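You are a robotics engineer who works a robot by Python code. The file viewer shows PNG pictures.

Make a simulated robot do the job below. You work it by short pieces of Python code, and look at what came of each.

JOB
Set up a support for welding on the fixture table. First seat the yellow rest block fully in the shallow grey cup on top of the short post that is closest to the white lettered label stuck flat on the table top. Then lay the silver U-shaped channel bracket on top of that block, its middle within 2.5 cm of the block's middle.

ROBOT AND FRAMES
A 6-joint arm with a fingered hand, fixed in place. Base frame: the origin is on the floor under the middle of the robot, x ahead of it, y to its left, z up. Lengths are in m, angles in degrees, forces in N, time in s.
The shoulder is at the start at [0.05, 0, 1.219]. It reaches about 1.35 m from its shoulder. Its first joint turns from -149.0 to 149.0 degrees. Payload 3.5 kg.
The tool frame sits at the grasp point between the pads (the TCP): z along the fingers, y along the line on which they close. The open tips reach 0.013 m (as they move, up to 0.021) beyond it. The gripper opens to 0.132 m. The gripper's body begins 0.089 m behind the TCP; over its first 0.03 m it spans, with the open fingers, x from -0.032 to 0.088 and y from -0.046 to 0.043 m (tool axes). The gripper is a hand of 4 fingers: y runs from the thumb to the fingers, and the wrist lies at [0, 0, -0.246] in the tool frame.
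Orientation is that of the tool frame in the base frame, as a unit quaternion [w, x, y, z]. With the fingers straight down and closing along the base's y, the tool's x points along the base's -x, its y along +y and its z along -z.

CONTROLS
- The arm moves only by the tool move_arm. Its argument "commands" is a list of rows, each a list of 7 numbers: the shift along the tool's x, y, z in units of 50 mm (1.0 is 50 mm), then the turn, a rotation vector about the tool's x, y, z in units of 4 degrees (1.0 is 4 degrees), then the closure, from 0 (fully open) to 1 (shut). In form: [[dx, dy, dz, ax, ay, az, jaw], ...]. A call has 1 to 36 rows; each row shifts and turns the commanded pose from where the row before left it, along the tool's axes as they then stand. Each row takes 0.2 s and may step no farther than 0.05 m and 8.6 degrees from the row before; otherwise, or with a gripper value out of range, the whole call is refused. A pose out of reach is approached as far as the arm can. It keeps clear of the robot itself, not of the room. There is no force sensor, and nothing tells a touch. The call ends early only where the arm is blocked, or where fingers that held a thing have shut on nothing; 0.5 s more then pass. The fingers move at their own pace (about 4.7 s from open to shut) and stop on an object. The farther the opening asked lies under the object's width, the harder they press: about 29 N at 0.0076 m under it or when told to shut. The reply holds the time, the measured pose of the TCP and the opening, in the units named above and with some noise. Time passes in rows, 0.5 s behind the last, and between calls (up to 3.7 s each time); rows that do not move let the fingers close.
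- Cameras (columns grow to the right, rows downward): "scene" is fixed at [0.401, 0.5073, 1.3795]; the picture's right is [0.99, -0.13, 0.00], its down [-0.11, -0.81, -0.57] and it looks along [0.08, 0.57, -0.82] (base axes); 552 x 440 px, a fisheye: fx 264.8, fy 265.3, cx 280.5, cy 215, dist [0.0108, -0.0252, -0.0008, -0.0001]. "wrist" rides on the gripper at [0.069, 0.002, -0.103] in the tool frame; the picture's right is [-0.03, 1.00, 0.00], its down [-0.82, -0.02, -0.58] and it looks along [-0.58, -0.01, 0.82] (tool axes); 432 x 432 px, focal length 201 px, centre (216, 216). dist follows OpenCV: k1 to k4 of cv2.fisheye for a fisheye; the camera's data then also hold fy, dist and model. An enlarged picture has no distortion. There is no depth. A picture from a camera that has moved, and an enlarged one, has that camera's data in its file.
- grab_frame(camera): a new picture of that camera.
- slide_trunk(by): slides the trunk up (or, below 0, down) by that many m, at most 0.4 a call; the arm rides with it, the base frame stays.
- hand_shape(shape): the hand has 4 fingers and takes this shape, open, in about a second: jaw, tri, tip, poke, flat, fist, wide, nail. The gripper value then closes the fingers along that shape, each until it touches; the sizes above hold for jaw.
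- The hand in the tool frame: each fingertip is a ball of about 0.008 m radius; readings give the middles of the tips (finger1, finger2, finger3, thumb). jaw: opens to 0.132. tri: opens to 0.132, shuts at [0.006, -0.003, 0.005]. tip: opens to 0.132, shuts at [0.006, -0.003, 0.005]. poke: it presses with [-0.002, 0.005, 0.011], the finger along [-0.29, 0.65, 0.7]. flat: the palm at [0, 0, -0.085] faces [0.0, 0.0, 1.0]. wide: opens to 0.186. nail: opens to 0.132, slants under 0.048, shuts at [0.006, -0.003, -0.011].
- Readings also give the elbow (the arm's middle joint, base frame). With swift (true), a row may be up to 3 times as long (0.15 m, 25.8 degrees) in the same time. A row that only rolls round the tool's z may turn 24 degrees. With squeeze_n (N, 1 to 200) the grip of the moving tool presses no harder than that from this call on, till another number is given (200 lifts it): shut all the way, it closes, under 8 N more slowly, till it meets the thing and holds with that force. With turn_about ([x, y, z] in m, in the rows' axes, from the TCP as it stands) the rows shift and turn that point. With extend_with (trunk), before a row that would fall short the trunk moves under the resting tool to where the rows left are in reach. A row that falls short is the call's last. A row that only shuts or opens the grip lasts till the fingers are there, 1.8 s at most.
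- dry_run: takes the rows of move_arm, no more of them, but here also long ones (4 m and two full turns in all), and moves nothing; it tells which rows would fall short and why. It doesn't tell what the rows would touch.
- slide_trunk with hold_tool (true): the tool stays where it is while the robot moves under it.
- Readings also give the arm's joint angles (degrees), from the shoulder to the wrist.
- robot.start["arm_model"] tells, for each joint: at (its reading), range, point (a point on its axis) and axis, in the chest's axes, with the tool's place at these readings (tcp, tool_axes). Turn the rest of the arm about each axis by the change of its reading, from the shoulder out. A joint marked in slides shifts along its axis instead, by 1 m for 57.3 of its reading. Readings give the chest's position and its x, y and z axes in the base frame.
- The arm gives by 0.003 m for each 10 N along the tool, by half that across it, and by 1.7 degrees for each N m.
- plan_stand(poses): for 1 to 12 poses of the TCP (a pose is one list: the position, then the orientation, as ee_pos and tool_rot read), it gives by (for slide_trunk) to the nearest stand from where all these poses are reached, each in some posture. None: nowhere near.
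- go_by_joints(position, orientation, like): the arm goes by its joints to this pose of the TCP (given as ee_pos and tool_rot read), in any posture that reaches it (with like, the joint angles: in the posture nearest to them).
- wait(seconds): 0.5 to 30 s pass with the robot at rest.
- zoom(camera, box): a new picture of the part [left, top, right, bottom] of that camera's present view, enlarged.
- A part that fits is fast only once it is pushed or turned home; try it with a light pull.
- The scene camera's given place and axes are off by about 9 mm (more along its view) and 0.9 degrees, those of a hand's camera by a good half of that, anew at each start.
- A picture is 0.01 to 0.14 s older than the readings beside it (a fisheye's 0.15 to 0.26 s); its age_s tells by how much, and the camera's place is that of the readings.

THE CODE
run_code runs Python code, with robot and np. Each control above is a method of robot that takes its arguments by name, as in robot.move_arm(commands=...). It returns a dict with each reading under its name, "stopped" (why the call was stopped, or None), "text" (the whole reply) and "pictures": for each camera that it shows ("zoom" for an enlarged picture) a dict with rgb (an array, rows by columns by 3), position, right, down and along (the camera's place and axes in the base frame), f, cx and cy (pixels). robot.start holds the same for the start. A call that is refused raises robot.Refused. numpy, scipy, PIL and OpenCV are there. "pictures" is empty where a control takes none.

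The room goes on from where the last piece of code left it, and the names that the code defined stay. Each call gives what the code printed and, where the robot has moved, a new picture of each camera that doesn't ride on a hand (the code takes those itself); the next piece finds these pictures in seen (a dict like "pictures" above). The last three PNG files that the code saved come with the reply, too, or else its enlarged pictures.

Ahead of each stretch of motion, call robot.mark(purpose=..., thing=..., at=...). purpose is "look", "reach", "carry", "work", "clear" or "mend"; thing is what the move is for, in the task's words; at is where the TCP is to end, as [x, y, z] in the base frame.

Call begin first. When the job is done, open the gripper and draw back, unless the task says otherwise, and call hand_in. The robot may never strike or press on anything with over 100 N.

Request:
begin()

```text
The code runs in /workdir/runs/start0.
t: 0.0
ee_pos: [0.9646, -0.0438, 0.9732]
tool_rot: [0.0, 0.0, 1.0, 0.0]
grip_width: 0.1319
shape: jaw
fingertips: [[0.0178, 0.0739, 0.0052], [-0.018, 0.0743, 0.0045], [-0.0183, -0.0742, 0.0049], [0.018, -0.0738, 0.0052]]
joint angles: [2.7, 0.0, 11.1, 13.8, 0.0, -90.0, -92.7]
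elbow: [0.863, -0.038, 1.216]
trunk travel left (down, up): [-0.884, 0.086]
chest position: [-0.0004, 0.0003, 1.2183]
chest axes: [[1.0, 0.0, 0.0], [0.0, 1.0, 0.0], [0.0, 0.0, 1.0]]
at 0 s; pictures: scene
```

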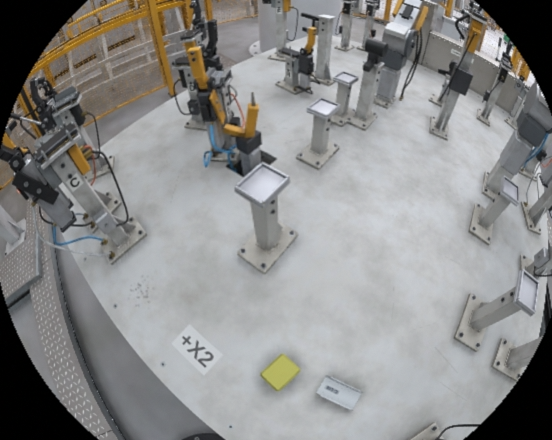

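```python
import json
from PIL import Image
s=robot.start
for k,v in s.items():
    if k!='pictures': print(k,':',v)
for c,p in s['pictures'].items():
    print(c,{k:v for k,v in p.items() if k!='rgb'})
w=robot.grab_frame(camera='wrist')
print({k:v for k,v in w['pictures']['wrist'].items() if k!='rgb'})
Image.fromarray(w['pictures']['wrist']['rgb']).resize((864,864),Image.LANCZOS).save('w0.png')
Image.fromarray(s['pictures']['scene']['rgb']).resize((1104,880),Image.LANCZOS).save('s0.png')
z=robot.zoom(camera='scene',box=[240,325,380,435])
print({k:v for k,v in z['pictures']['zoom'].items() if k!='rgb'}, z['pictures']['zoom']['rgb'].shape)
Image.fromarray(z['pictures']['zoom']['rgb']).save('z0.png')
```

```text
stopped : None
text : t: 0.0
ee_pos: [0.9646, -0.0438, 0.9732]
tool_rot: [0.0, 0.0, 1.0, 0.0]
grip_width: 0.1319
shape: jaw
fingertips: [[0.0178, 0.0739, 0.0052], [-0.018, 0.0743, 0.0045], [-0.0183, -0.0742, 0.0049], [0.018, -0.0738, 0.0052]]
joint angles: [2.7, 0.0, 11.1, 13.8, 0.0, -90.0, -92.7]
elbow: [0.863, -0.038, 1.216]
trunk travel left (down, up): [-0.884, 0.086]
chest position: [-0.0004, 0.0003, 1.2183]
chest axes: [[1.0, 0.0, 0.0], [0.0, 1.0, 0.0], [0.0, 0.0, 1.0]]
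t : 0.0
ee_pos : [0.9646, -0.0438, 0.9732]
tool_rot : [0.0, 0.0, 1.0, 0.0]
grip_width : 0.1319
shape : jaw
fingertips : [[0.0178, 0.0739, 0.0052], [-0.018, 0.0743, 0.0045], [-0.0183, -0.0742, 0.0049], [0.018, -0.0738, 0.0052]]
joint angles : [2.7, 0.0, 11.1, 13.8, 0.0, -90.0, -92.7]
elbow : [0.863, -0.038, 1.216]
trunk travel left (down, up) : [-0.884, 0.086]
chest position : [-0.0004, 0.0003, 1.2183]
chest axes : [[1.0, 0.0, 0.0], [0.0, 1.0, 0.0], [0.0, 0.0, 1.0]]
arm_model : {'at': [2.74, 0.0, 11.14, 13.8, -0.01, -90.0, -92.74], 'range': [[-147.0, 147.0], [0.0, 0.0], [0.0, 18.0], [0.0, 18.0], [-164.0, 164.0], [-115.0, 115.0], [-172.0, 172.0]], 'point': [[0.05, 0.0, -0.11], [0.05, 0.0, 0.0], [0.6039, -0.0265, 0.0], [0.8644, -0.039, 0.0], [0.8644, -0.039, 0.0], [0.9643, -0.0438, 0.0], [0.9642, -0.0438, -0.065]], 'axis': [[0.0, 0.0, -1.0], [0.0, 0.0, 0.0], [0.9989, -0.0478, 0.0], [0.9989, -0.0478, 0.0], [0.9989, -0.0478, 0.0], [-0.0478, -0.9989, 0.0001], [-0.0001, -0.0001, -1.0]], 'slides': [False, False, True, True, False, False, False], 'tcp': [0.9642, -0.0438, -0.2464], 'tool_axes': [[-1.0, 0.0, 0.0001], [0.0, 1.0, -0.0001], [-0.0001, -0.0001, -1.0]]}
scene {'position': array([0.401 , 0.5073, 1.3795]), 'right': array([ 0.9912, -0.1326,  0.    ]), 'down': array([-0.1085, -0.8112, -0.5746]), 'along': array([ 0.0762,  0.5695, -0.8184]), 'f': 264.8, 'cx': 280.5, 'cy': 215.0, 'fy': 265.3, 'dist': array([ 0.0108, -0.0252, -0.0008, -0.0001]), 'model': 'fisheye', 'age_s': 0.161}
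wrist {'position': array([ 0.8945, -0.0423,  1.0772]), 'right': array([ 2.550e-02,  9.997e-01, -3.000e-04]), 'down': array([ 0.8164, -0.0206,  0.5772]), 'along': array([ 0.577 , -0.015 , -0.8166]), 'f': 201.1, 'cx': 216.0, 'cy': 216.0, 'age_s': 0.019}
{'position': array([ 0.8945, -0.0423,  1.0772]), 'right': array([ 2.550e-02,  9.997e-01, -3.000e-04]), 'down': array([ 0.8164, -0.0206,  0.5772]), 'along': array([ 0.577 , -0.015 , -0.8166]), 'f': 201.1, 'cx': 216.0, 'cy': 216.0, 'age_s': 0.019}
{'position': array([0.401 , 0.5073, 1.3795]), 'right': array([ 0.9912, -0.1326,  0.    ]), 'down': array([-0.1085, -0.8112, -0.5746]), 'along': array([ 0.0762,  0.5695, -0.8184]), 'f': 733.5, 'cx': 152.7, 'cy': -324.0, 'age_s': 0.161} (552, 552, 3)
at 0 s; pictures: w0.png, s0.png, z0.png
```

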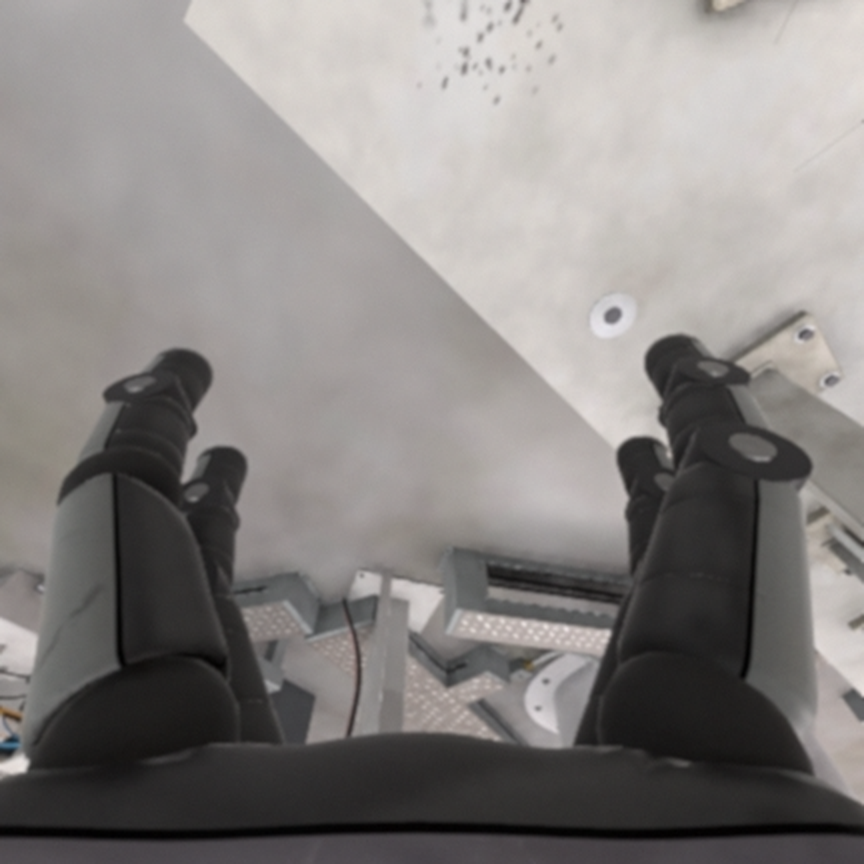

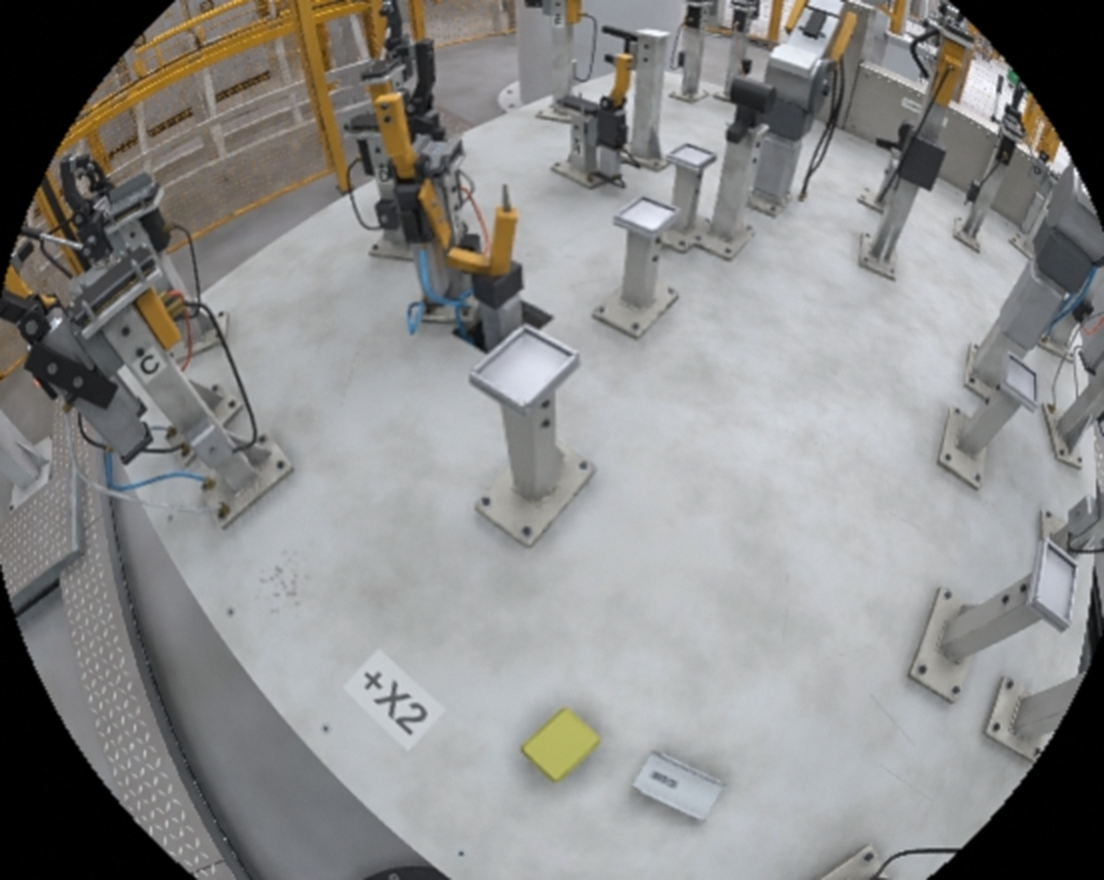

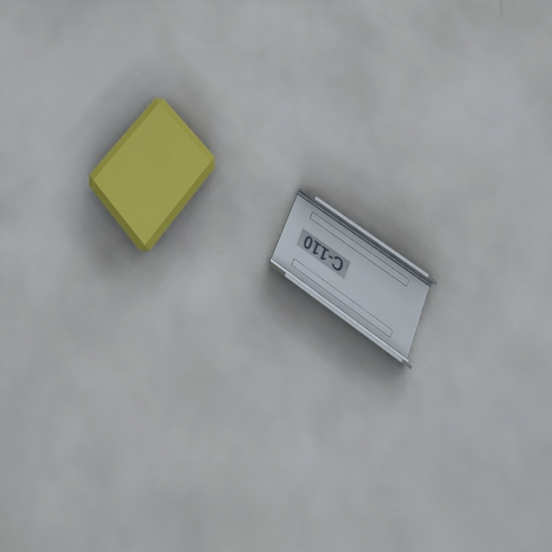

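```python
import cv2
def ray(p,u,v):
    if p.get('model')=='fisheye':
        K=np.array([[p['f'],0,p['cx']],[0,p['fy'],p['cy']],[0,0,1.]])
        xy=cv2.fisheye.undistortPoints(np.array([[[u,v]]],float),K,np.array(p['dist'],float))[0,0]
    else:
        xy=[(u-p['cx'])/p['f'],(v-p['cy'])/p['f']]
    d=xy[0]*np.array(p['right'])+xy[1]*np.array(p['down'])+np.array(p['along'])
    return np.array(p['position']),d/np.linalg.norm(d)
def atz(p,u,v,z):
    o,d=ray(p,u,v); return o+d*(z-o[2])/d[2]
def proj(p,X):
    X=np.atleast_2d(X)-np.array(p['position'])
    c=np.stack([X@p['right'],X@p['down'],X@p['along']],1)
    if p.get('model')=='fisheye':
        r=np.hypot(c[:,0],c[:,1]); th=np.arctan2(r,c[:,2]); k=p['dist']
        td=th*(1+k[0]*th**2+k[1]*th**4+k[2]*th**6+k[3]*th**8)
        return np.stack([p['cx']+p['f']*td*c[:,0]/r,p['cy']+p['fy']*td*c[:,1]/r],1)
    return np.stack([p['cx']+p['f']*c[:,0]/c[:,2],p['cy']+p['f']*c[:,1]/c[:,2]],1)
def zoom(cam,box,name,scale=2):
    z=robot.zoom(camera=cam,box=box)['pictures']['zoom']
    im=Image.fromarray(z['rgb']); im.resize((im.width*scale,im.height*scale),Image.BICUBIC).save(name)
    print(name,z['rgb'].shape,z['f'],z['cx'],z['cy'])
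    return z
S0=s['pictures']['scene']; W0=w['pictures']['wrist']
zp=zoom('scene',[210,155,330,275],'zp.png')
zb=zoom('scene',[250,342,310,402],'zb.png')
zk=zoom('scene',[308,360,372,424],'zk.png')
```

```text
zp.png (552, 552, 3) 1172.0 325.7 275.8
zb.png (552, 552, 3) 1627.3 279.9 -843.3
zk.png (552, 552, 3) 1184.6 -72.3 -723.1
at 0 s; pictures: zp.png, zb.png, zk.png
```

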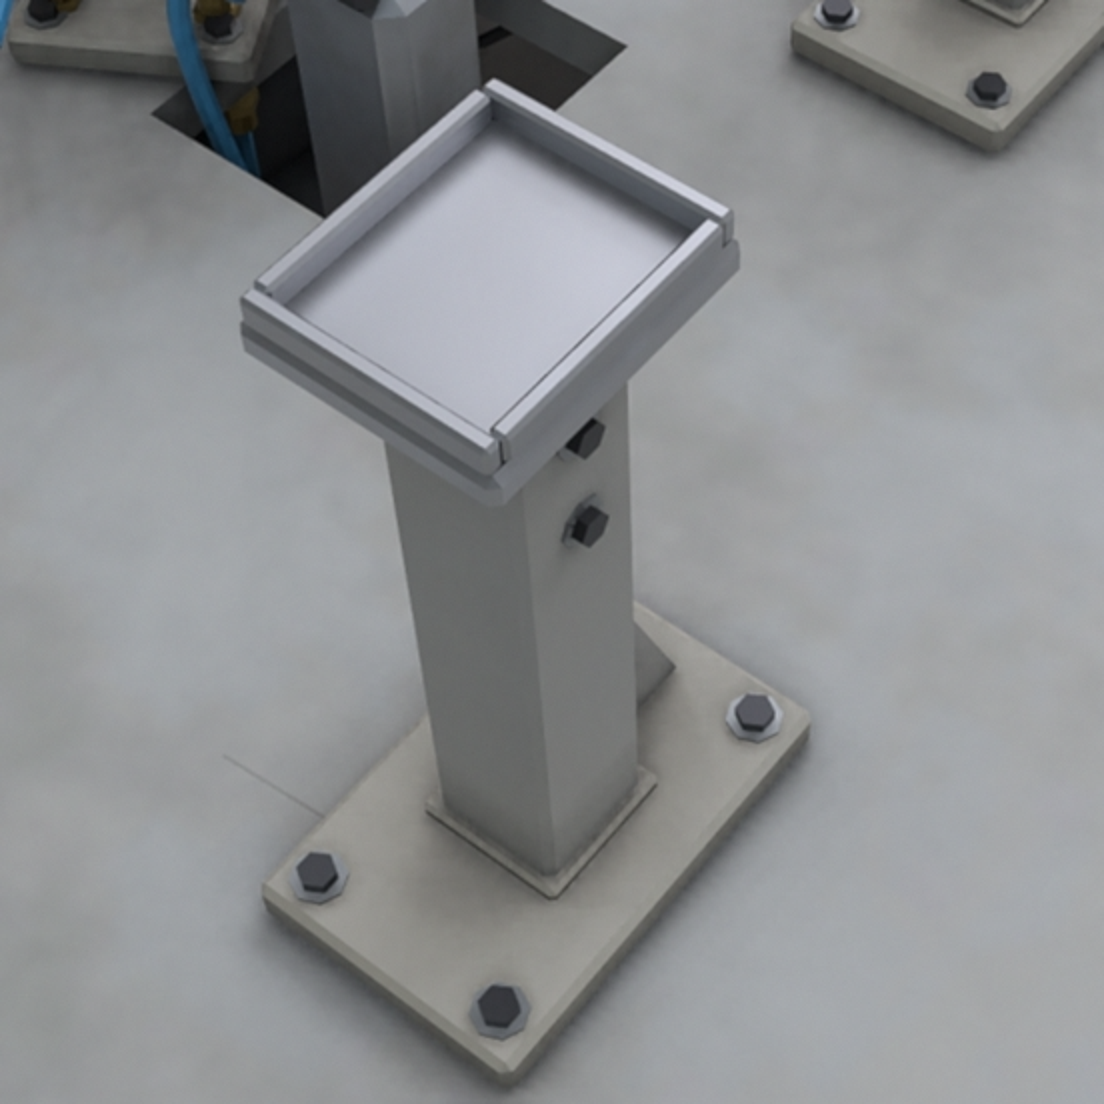

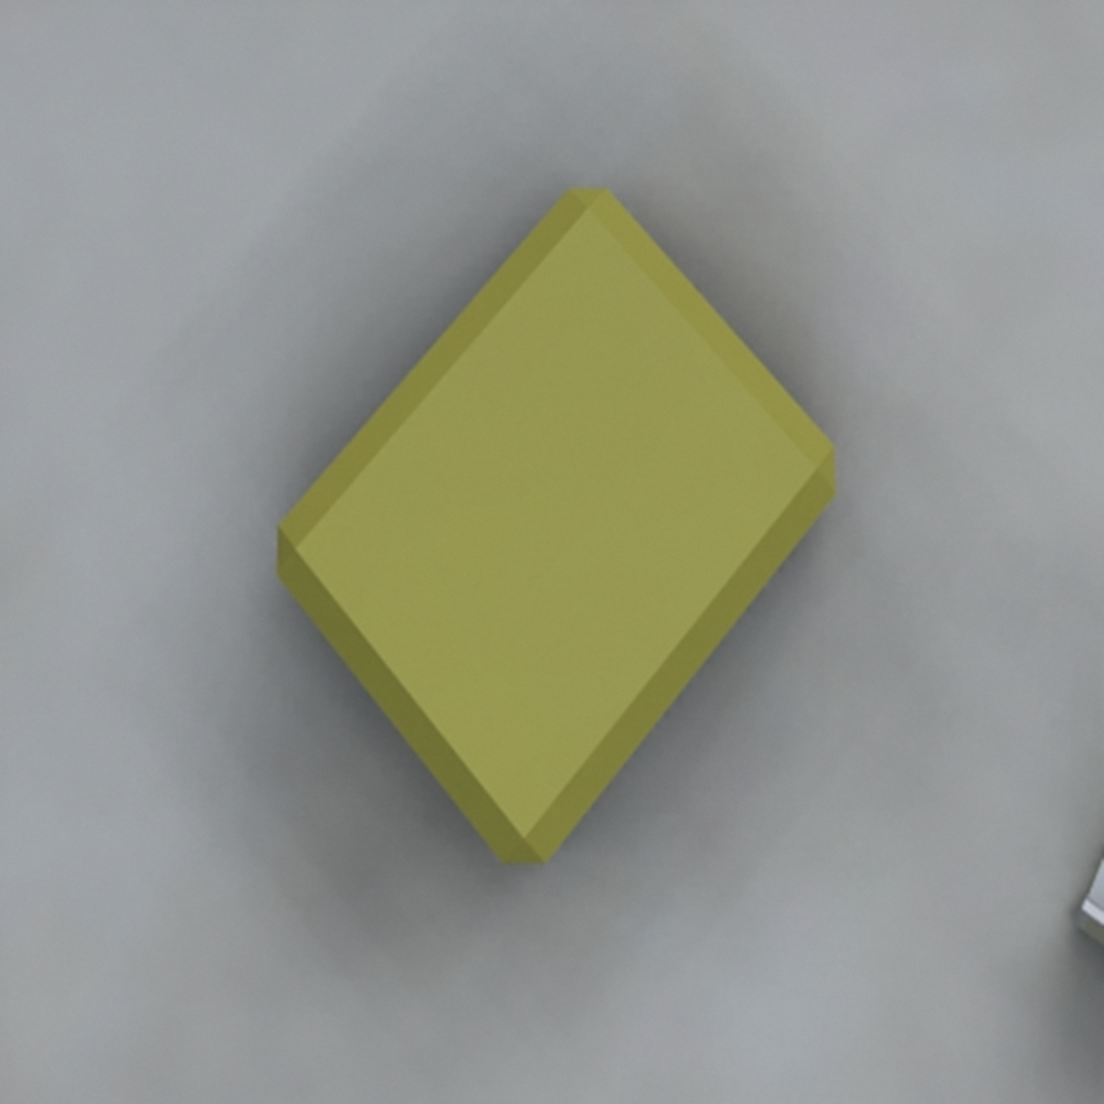

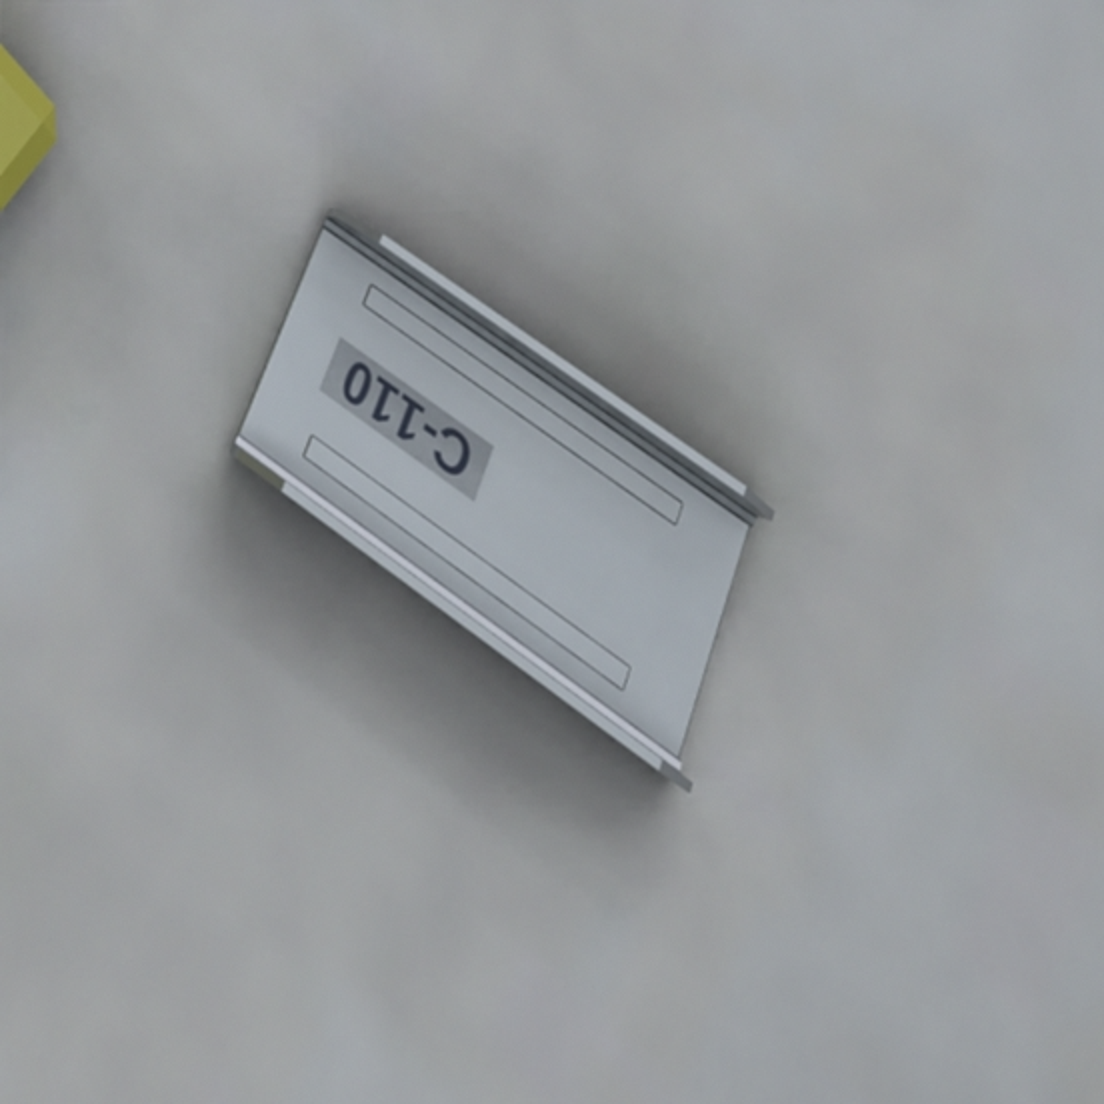

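```python
for zt in [0.55,0.6,0.65,0.7,0.75,0.8,0.85]:
    e1=atz(S0,150/2,515/2,zt); e2=atz(S0,435/2,868/2,zt); c=atz(W0,184/2,20/2,zt); c2=atz(W0,615/2,445/2,zt)
    d=(e2-e1)/np.linalg.norm(e2-e1)
    print(zt,e1.round(3),e2.round(3),c.round(3),c2.round(3),np.cross(d,c-e1)[2].round(4),'plate',atz(W0,715/2,10/2,zt).round(3),atz(S0,870/2,846/2,zt).round(3), 'block',atz(S0,280,372,zt).round(3))
zw=zoom('wrist',[300,0,432,132],'zw.png')
zs=zoom('scene',[390,380,490,440],'zs.png')
zw2=zoom('wrist',[60,0,160,100],'zw2.png')
```

```text
0.55 [-0.428  0.981  0.55 ] [0.193 0.337 0.55 ] [ 0.792 -0.271  0.55 ] [1.301 0.248 0.55 ] 0.0094 plate [0.798 0.221 0.55 ] [0.863 0.209 0.55 ] block [0.402 0.525 0.55 ]
0.6 [-0.378  0.952  0.6  ] [0.205 0.347 0.6  ] [ 0.801 -0.249  0.6  ] [1.262 0.22  0.6  ] 0.0153 plate [0.807 0.196 0.6  ] [0.835 0.227 0.6  ] block [0.402 0.523 0.6  ]
0.65 [-0.328  0.924  0.65 ] [0.218 0.357 0.65 ] [ 0.811 -0.228  0.65 ] [1.224 0.193 0.65 ] 0.0212 plate [0.816 0.171 0.65 ] [0.807 0.245 0.65 ] block [0.402 0.522 0.65 ]
0.7 [-0.278  0.895  0.7  ] [0.23  0.368 0.7  ] [ 0.821 -0.206  0.7  ] [1.185 0.165 0.7  ] 0.0271 plate [0.825 0.146 0.7  ] [0.779 0.263 0.7  ] block [0.402 0.521 0.7  ]
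0.75 [-0.228  0.867  0.75 ] [0.243 0.378 0.75 ] [ 0.831 -0.184  0.75 ] [1.147 0.138 0.75 ] 0.033 plate [0.834 0.121 0.75 ] [0.751 0.281 0.75 ] block [0.402 0.52  0.75 ]
0.8 [-0.178  0.838  0.8  ] [0.256 0.388 0.8  ] [ 0.84  -0.162  0.8  ] [1.108 0.11  0.8  ] 0.0389 plate [0.844 0.096 0.8  ] [0.724 0.299 0.8  ] block [0.402 0.519 0.8  ]
0.85 [-0.128  0.81   0.85 ] [0.268 0.398 0.85 ] [ 0.85  -0.141  0.85 ] [1.07  0.083 0.85 ] 0.0448 plate [0.853 0.071 0.85 ] [0.696 0.317 0.85 ] block [0.402 0.518 0.85 ]
zw.png (432, 432, 3) 658.0 -274.9 706.9
zs.png (552, 552, 3) 338.6 -174.2 -174.2
zw2.png (432, 432, 3) 868.5 673.9 933.1
at 0 s; pictures: zw.png, zs.png, zw2.png
```

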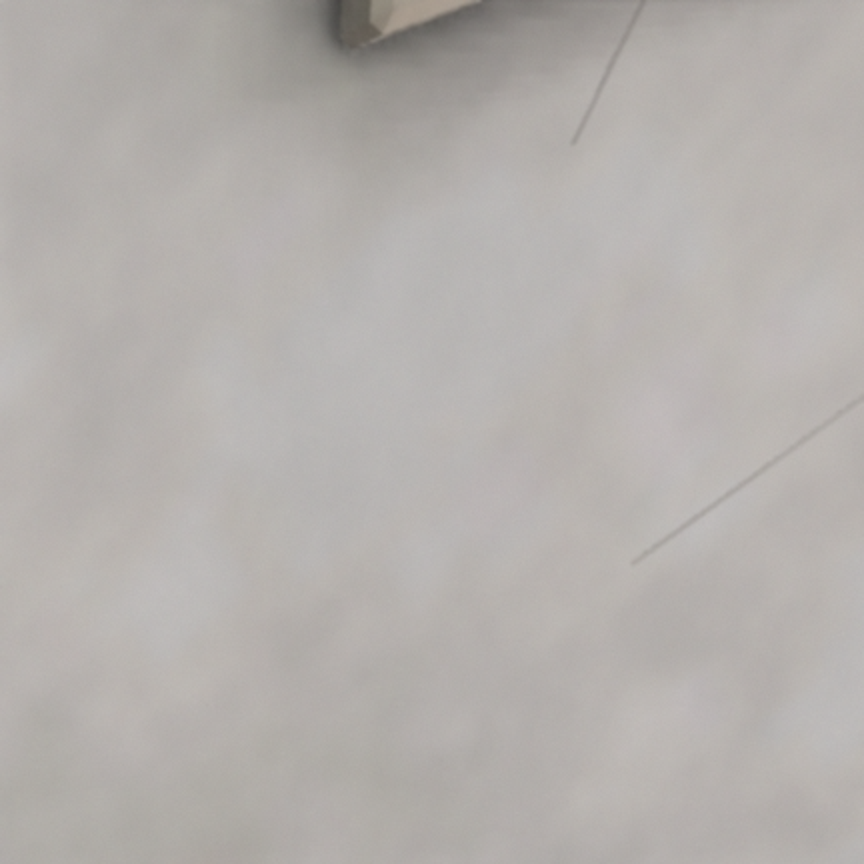

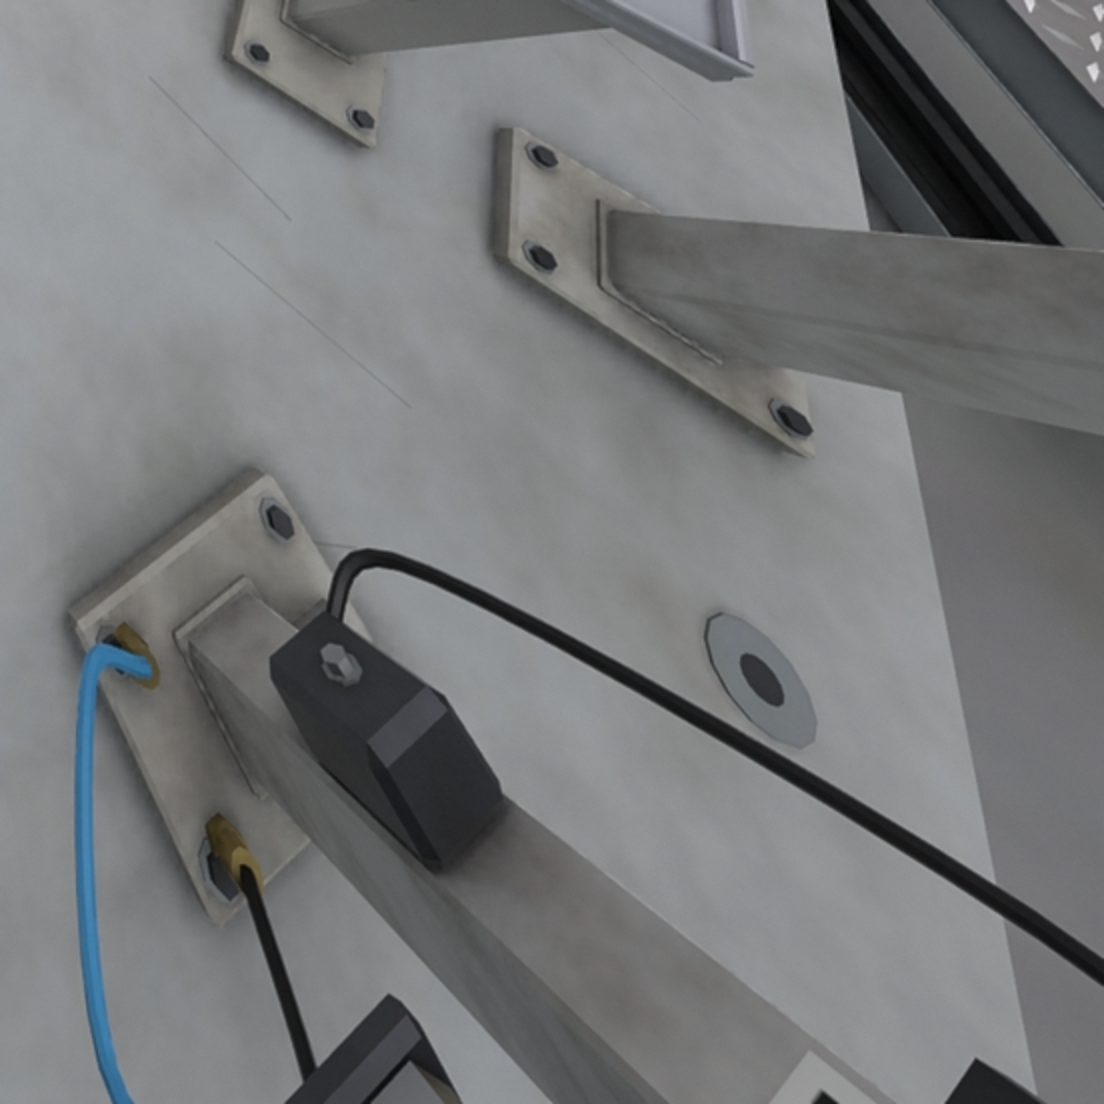

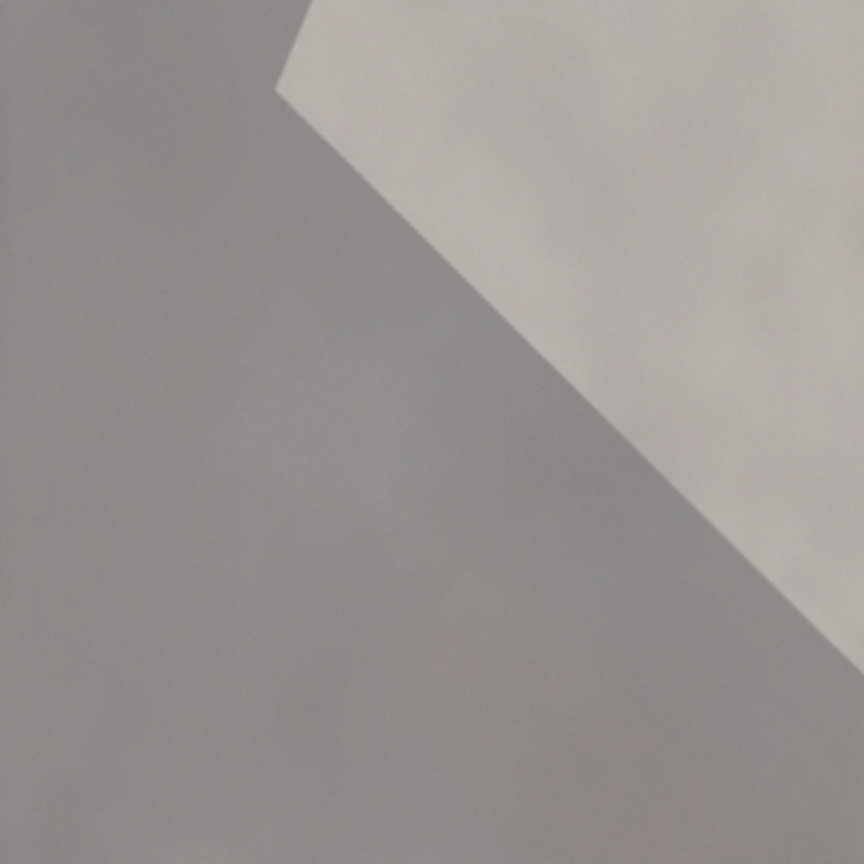

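```python
def tri(*rays):
    A=np.zeros((3,3));b=np.zeros(3)
    for o,d in rays:
        M=np.eye(3)-np.outer(d,d);A+=M;b+=M@o
    X=np.linalg.solve(A,b)
    return X,[float(np.linalg.norm(np.cross(X-o,d)).round(4)) for o,d in rays]
def r2(p,u,v,sc=2): return ray(p,(u+0.5)/sc-0.5,(v+0.5)/sc-0.5)
def a2(p,u,v,z,sc=2): return atz(p,(u+0.5)/sc-0.5,(v+0.5)/sc-0.5,z)
print(tri(r2(W0,613,315),r2(zs,762,680)))
print(tri(r2(zw,633,563),r2(zs,411,407)))
print(tri(r2(W0,805,333),r2(zs,541,256)))
print(tri(r2(W0,830,380),r2(zs,543,155)))
zs2=zoom('scene',[330,340,500,440],'zs2.png')
zs3=zoom('scene',[130,300,330,440],'zs3.png')
```

```text
(array([1.04014737, 0.13949898, 0.67306735]), [0.0023, 0.0023])
(array([0.92099093, 0.26983631, 0.66488551]), [0.002, 0.002])
(array([1.06178944, 0.33554046, 0.68604585]), [0.0049, 0.0049])
(array([1.11753901, 0.39096612, 0.68589638]), [0.0053, 0.0053])
zs2.png (552, 552, 3) 284.5 -58.3 -58.3
zs3.png (552, 552, 3) 457.1 434.1 -124.9
at 0 s; pictures: zs2.png, zs3.png
```

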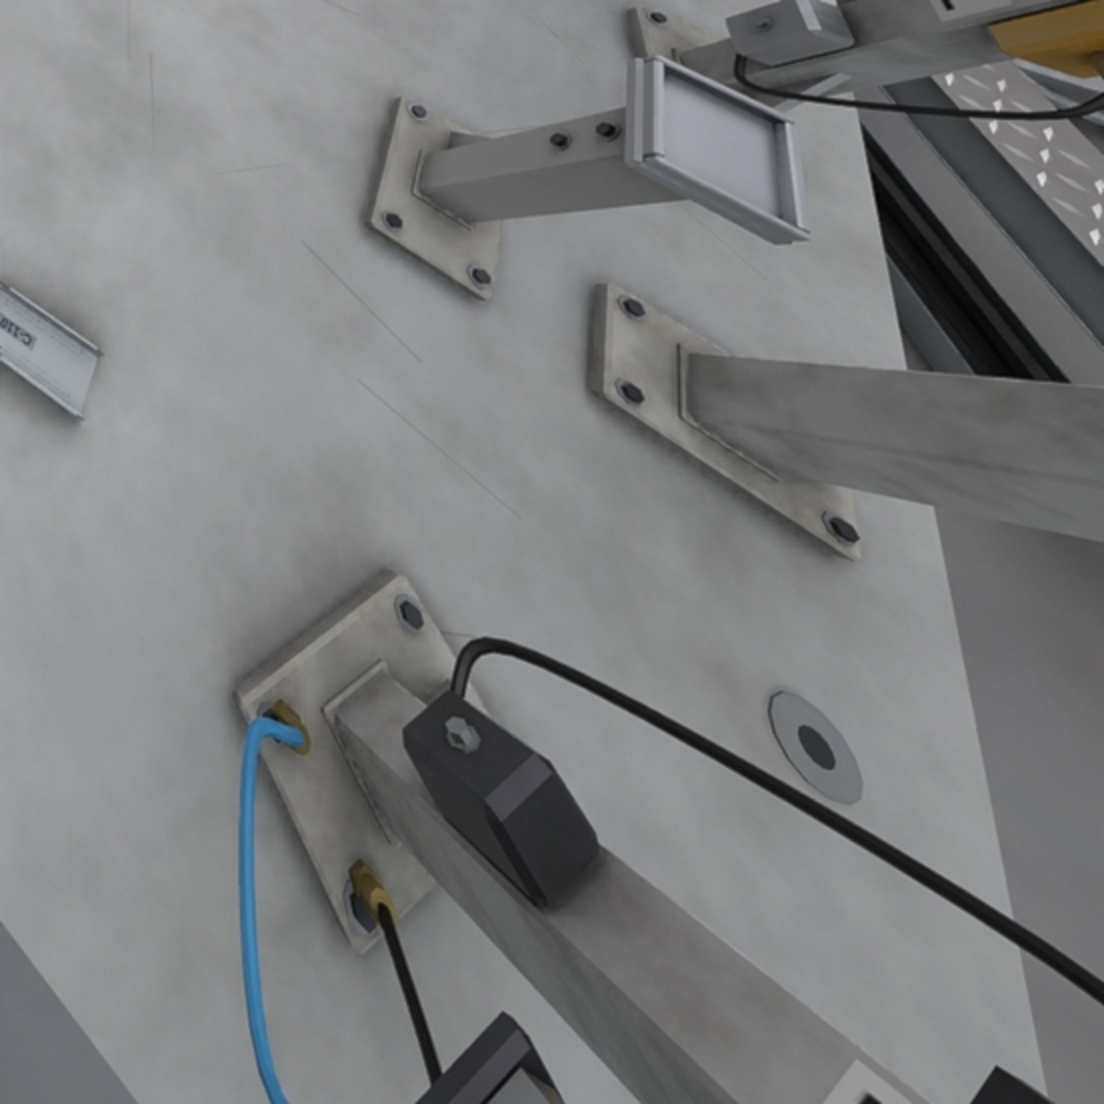

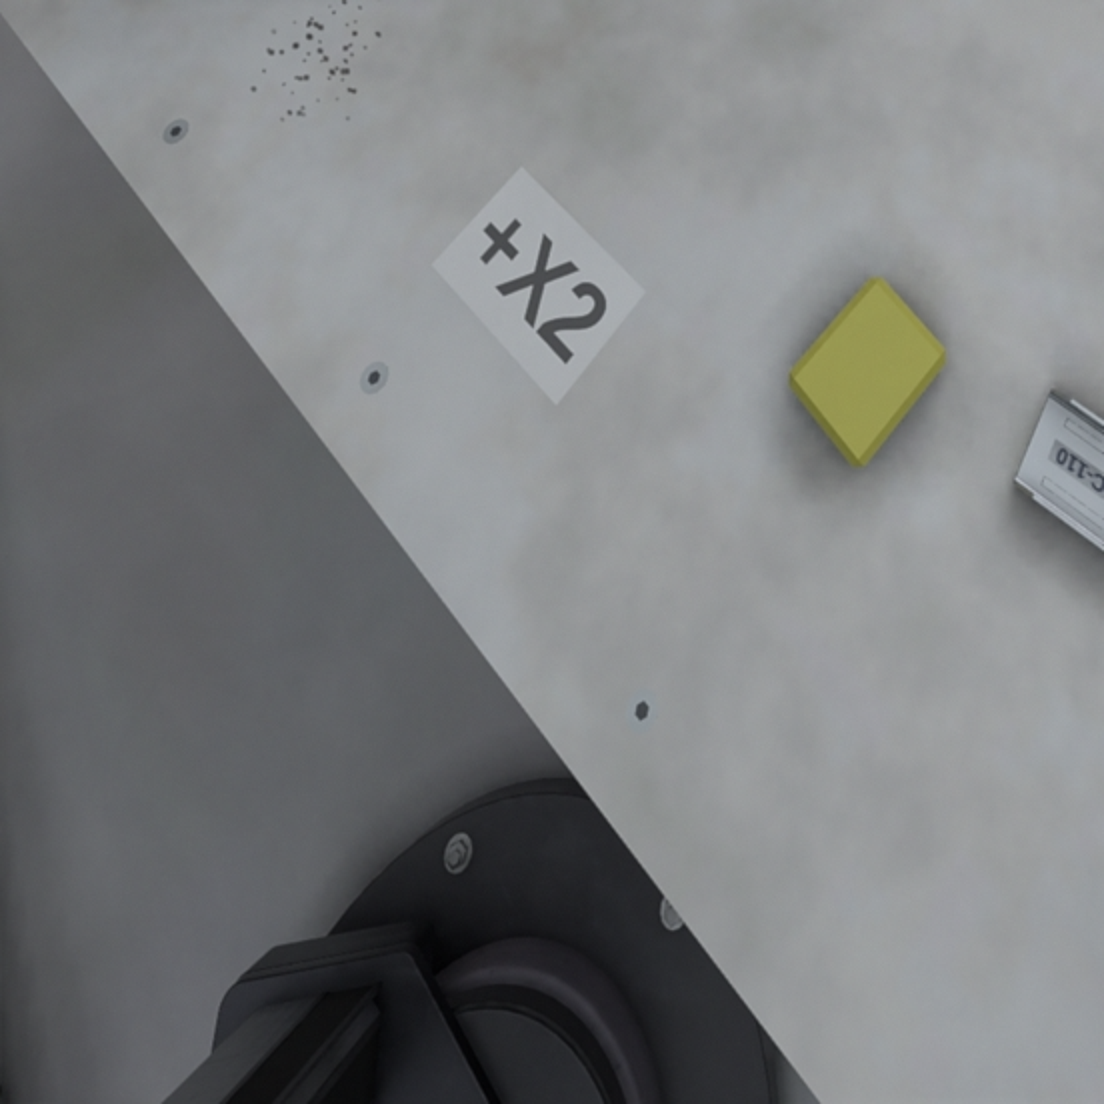

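```python
ZT=0.665
for n,uv in dict(p1=(400,575),p2=(240,697),p3=(360,948),c1=(383,665),c2=(328,712),c3=(392,843)).items():
    print(n,a2(zs2,*uv,ZT+0.015).round(3))
za=zoom('scene',[400,400,470,440],'za.png')
zc=zoom('scene',[420,420,552,440],'zc.png')
zd=zoom('scene',[300,400,440,440],'zd.png')
```

```text
p1 [0.79 0.26 0.68]
p2 [0.632 0.22  0.68 ]
p3 [0.661 0.116 0.68 ]
c1 [0.748 0.22  0.68 ]
c2 [0.694 0.205 0.68 ]
c3 [0.706 0.149 0.68 ]
za.png (552, 552, 3) 357.3 -214.5 -214.5
zc.png (552, 552, 3) 404.7 -316.2 -316.2
zd.png (552, 552, 3) 580.1 -51.6 -392.9
at 0 s; pictures: za.png, zc.png, zd.png
```

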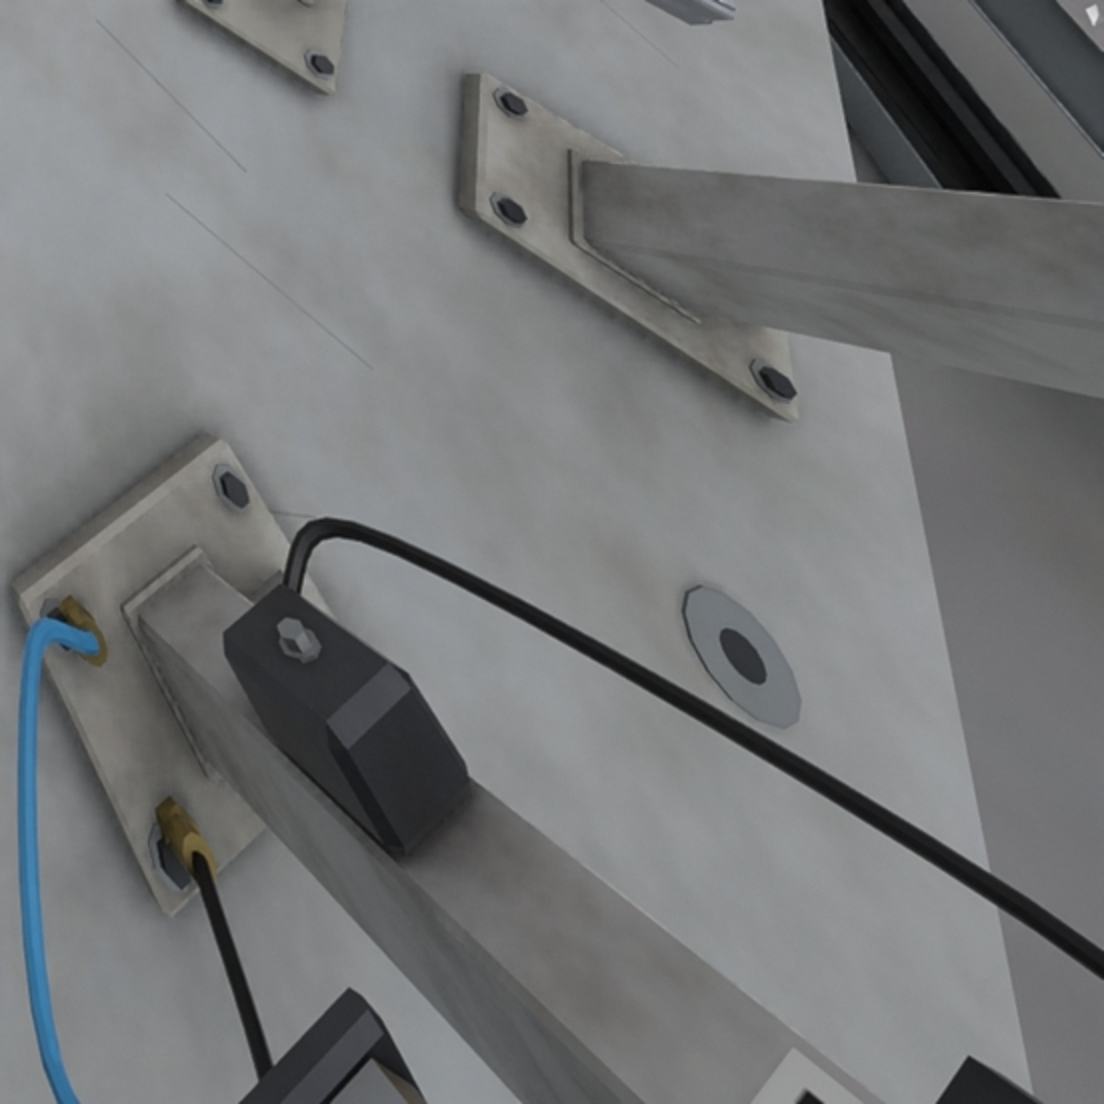

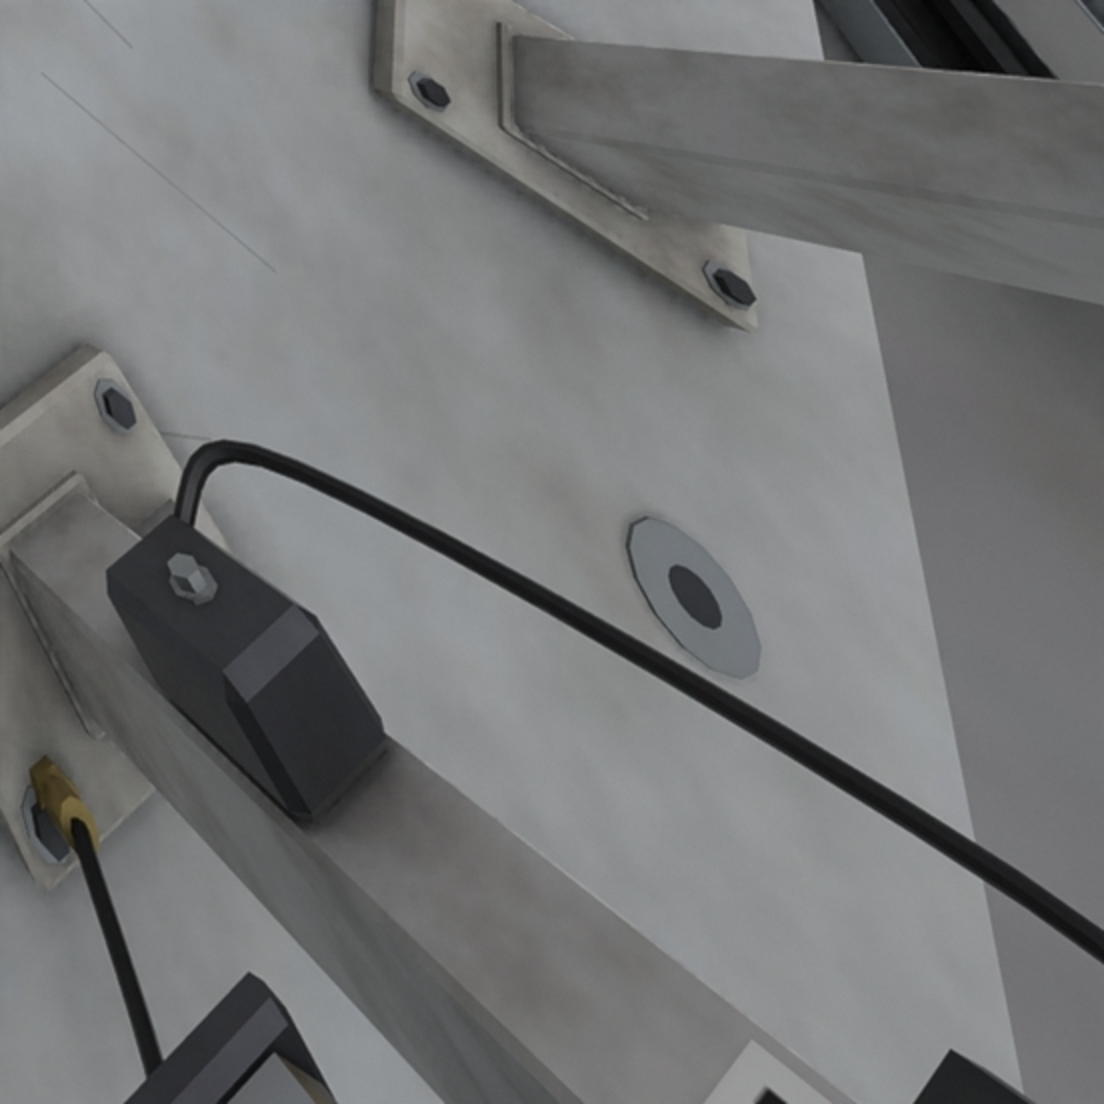

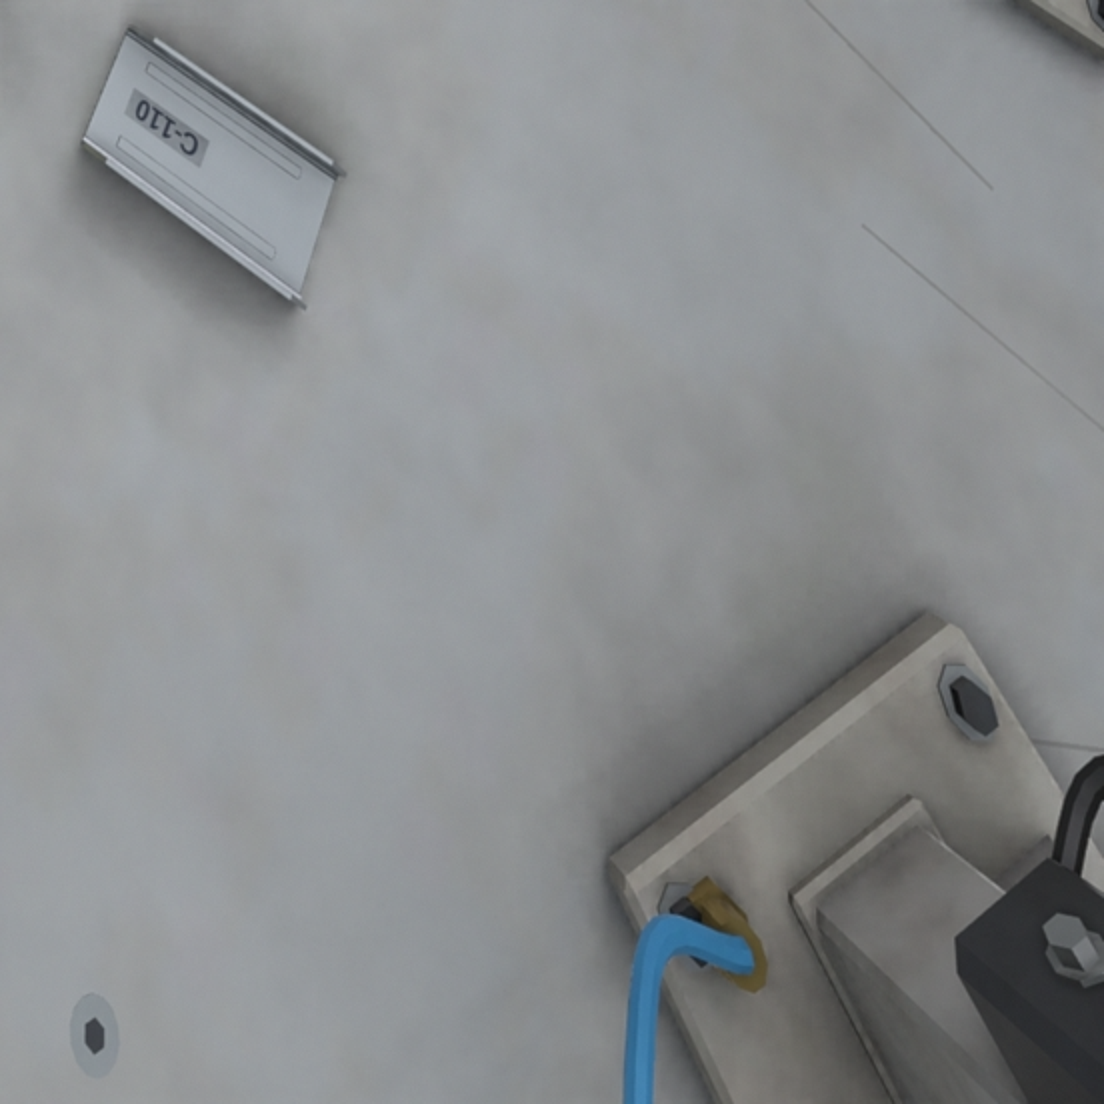

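```python
zC=zoom('scene',[10,90,160,270],'zC.png')
zE=zoom('scene',[160,0,290,180],'zE.png')
zF=zoom('scene',[340,0,520,150],'zF.png')
```

```text
zC.png (552, 552, 3) 220.5 472.6 472.6
zE.png (552, 552, 3) 520.9 438.0 621.0
zF.png (552, 552, 3) 288.8 -67.4 619.1
at 0 s; pictures: zC.png, zE.png, zF.png
```

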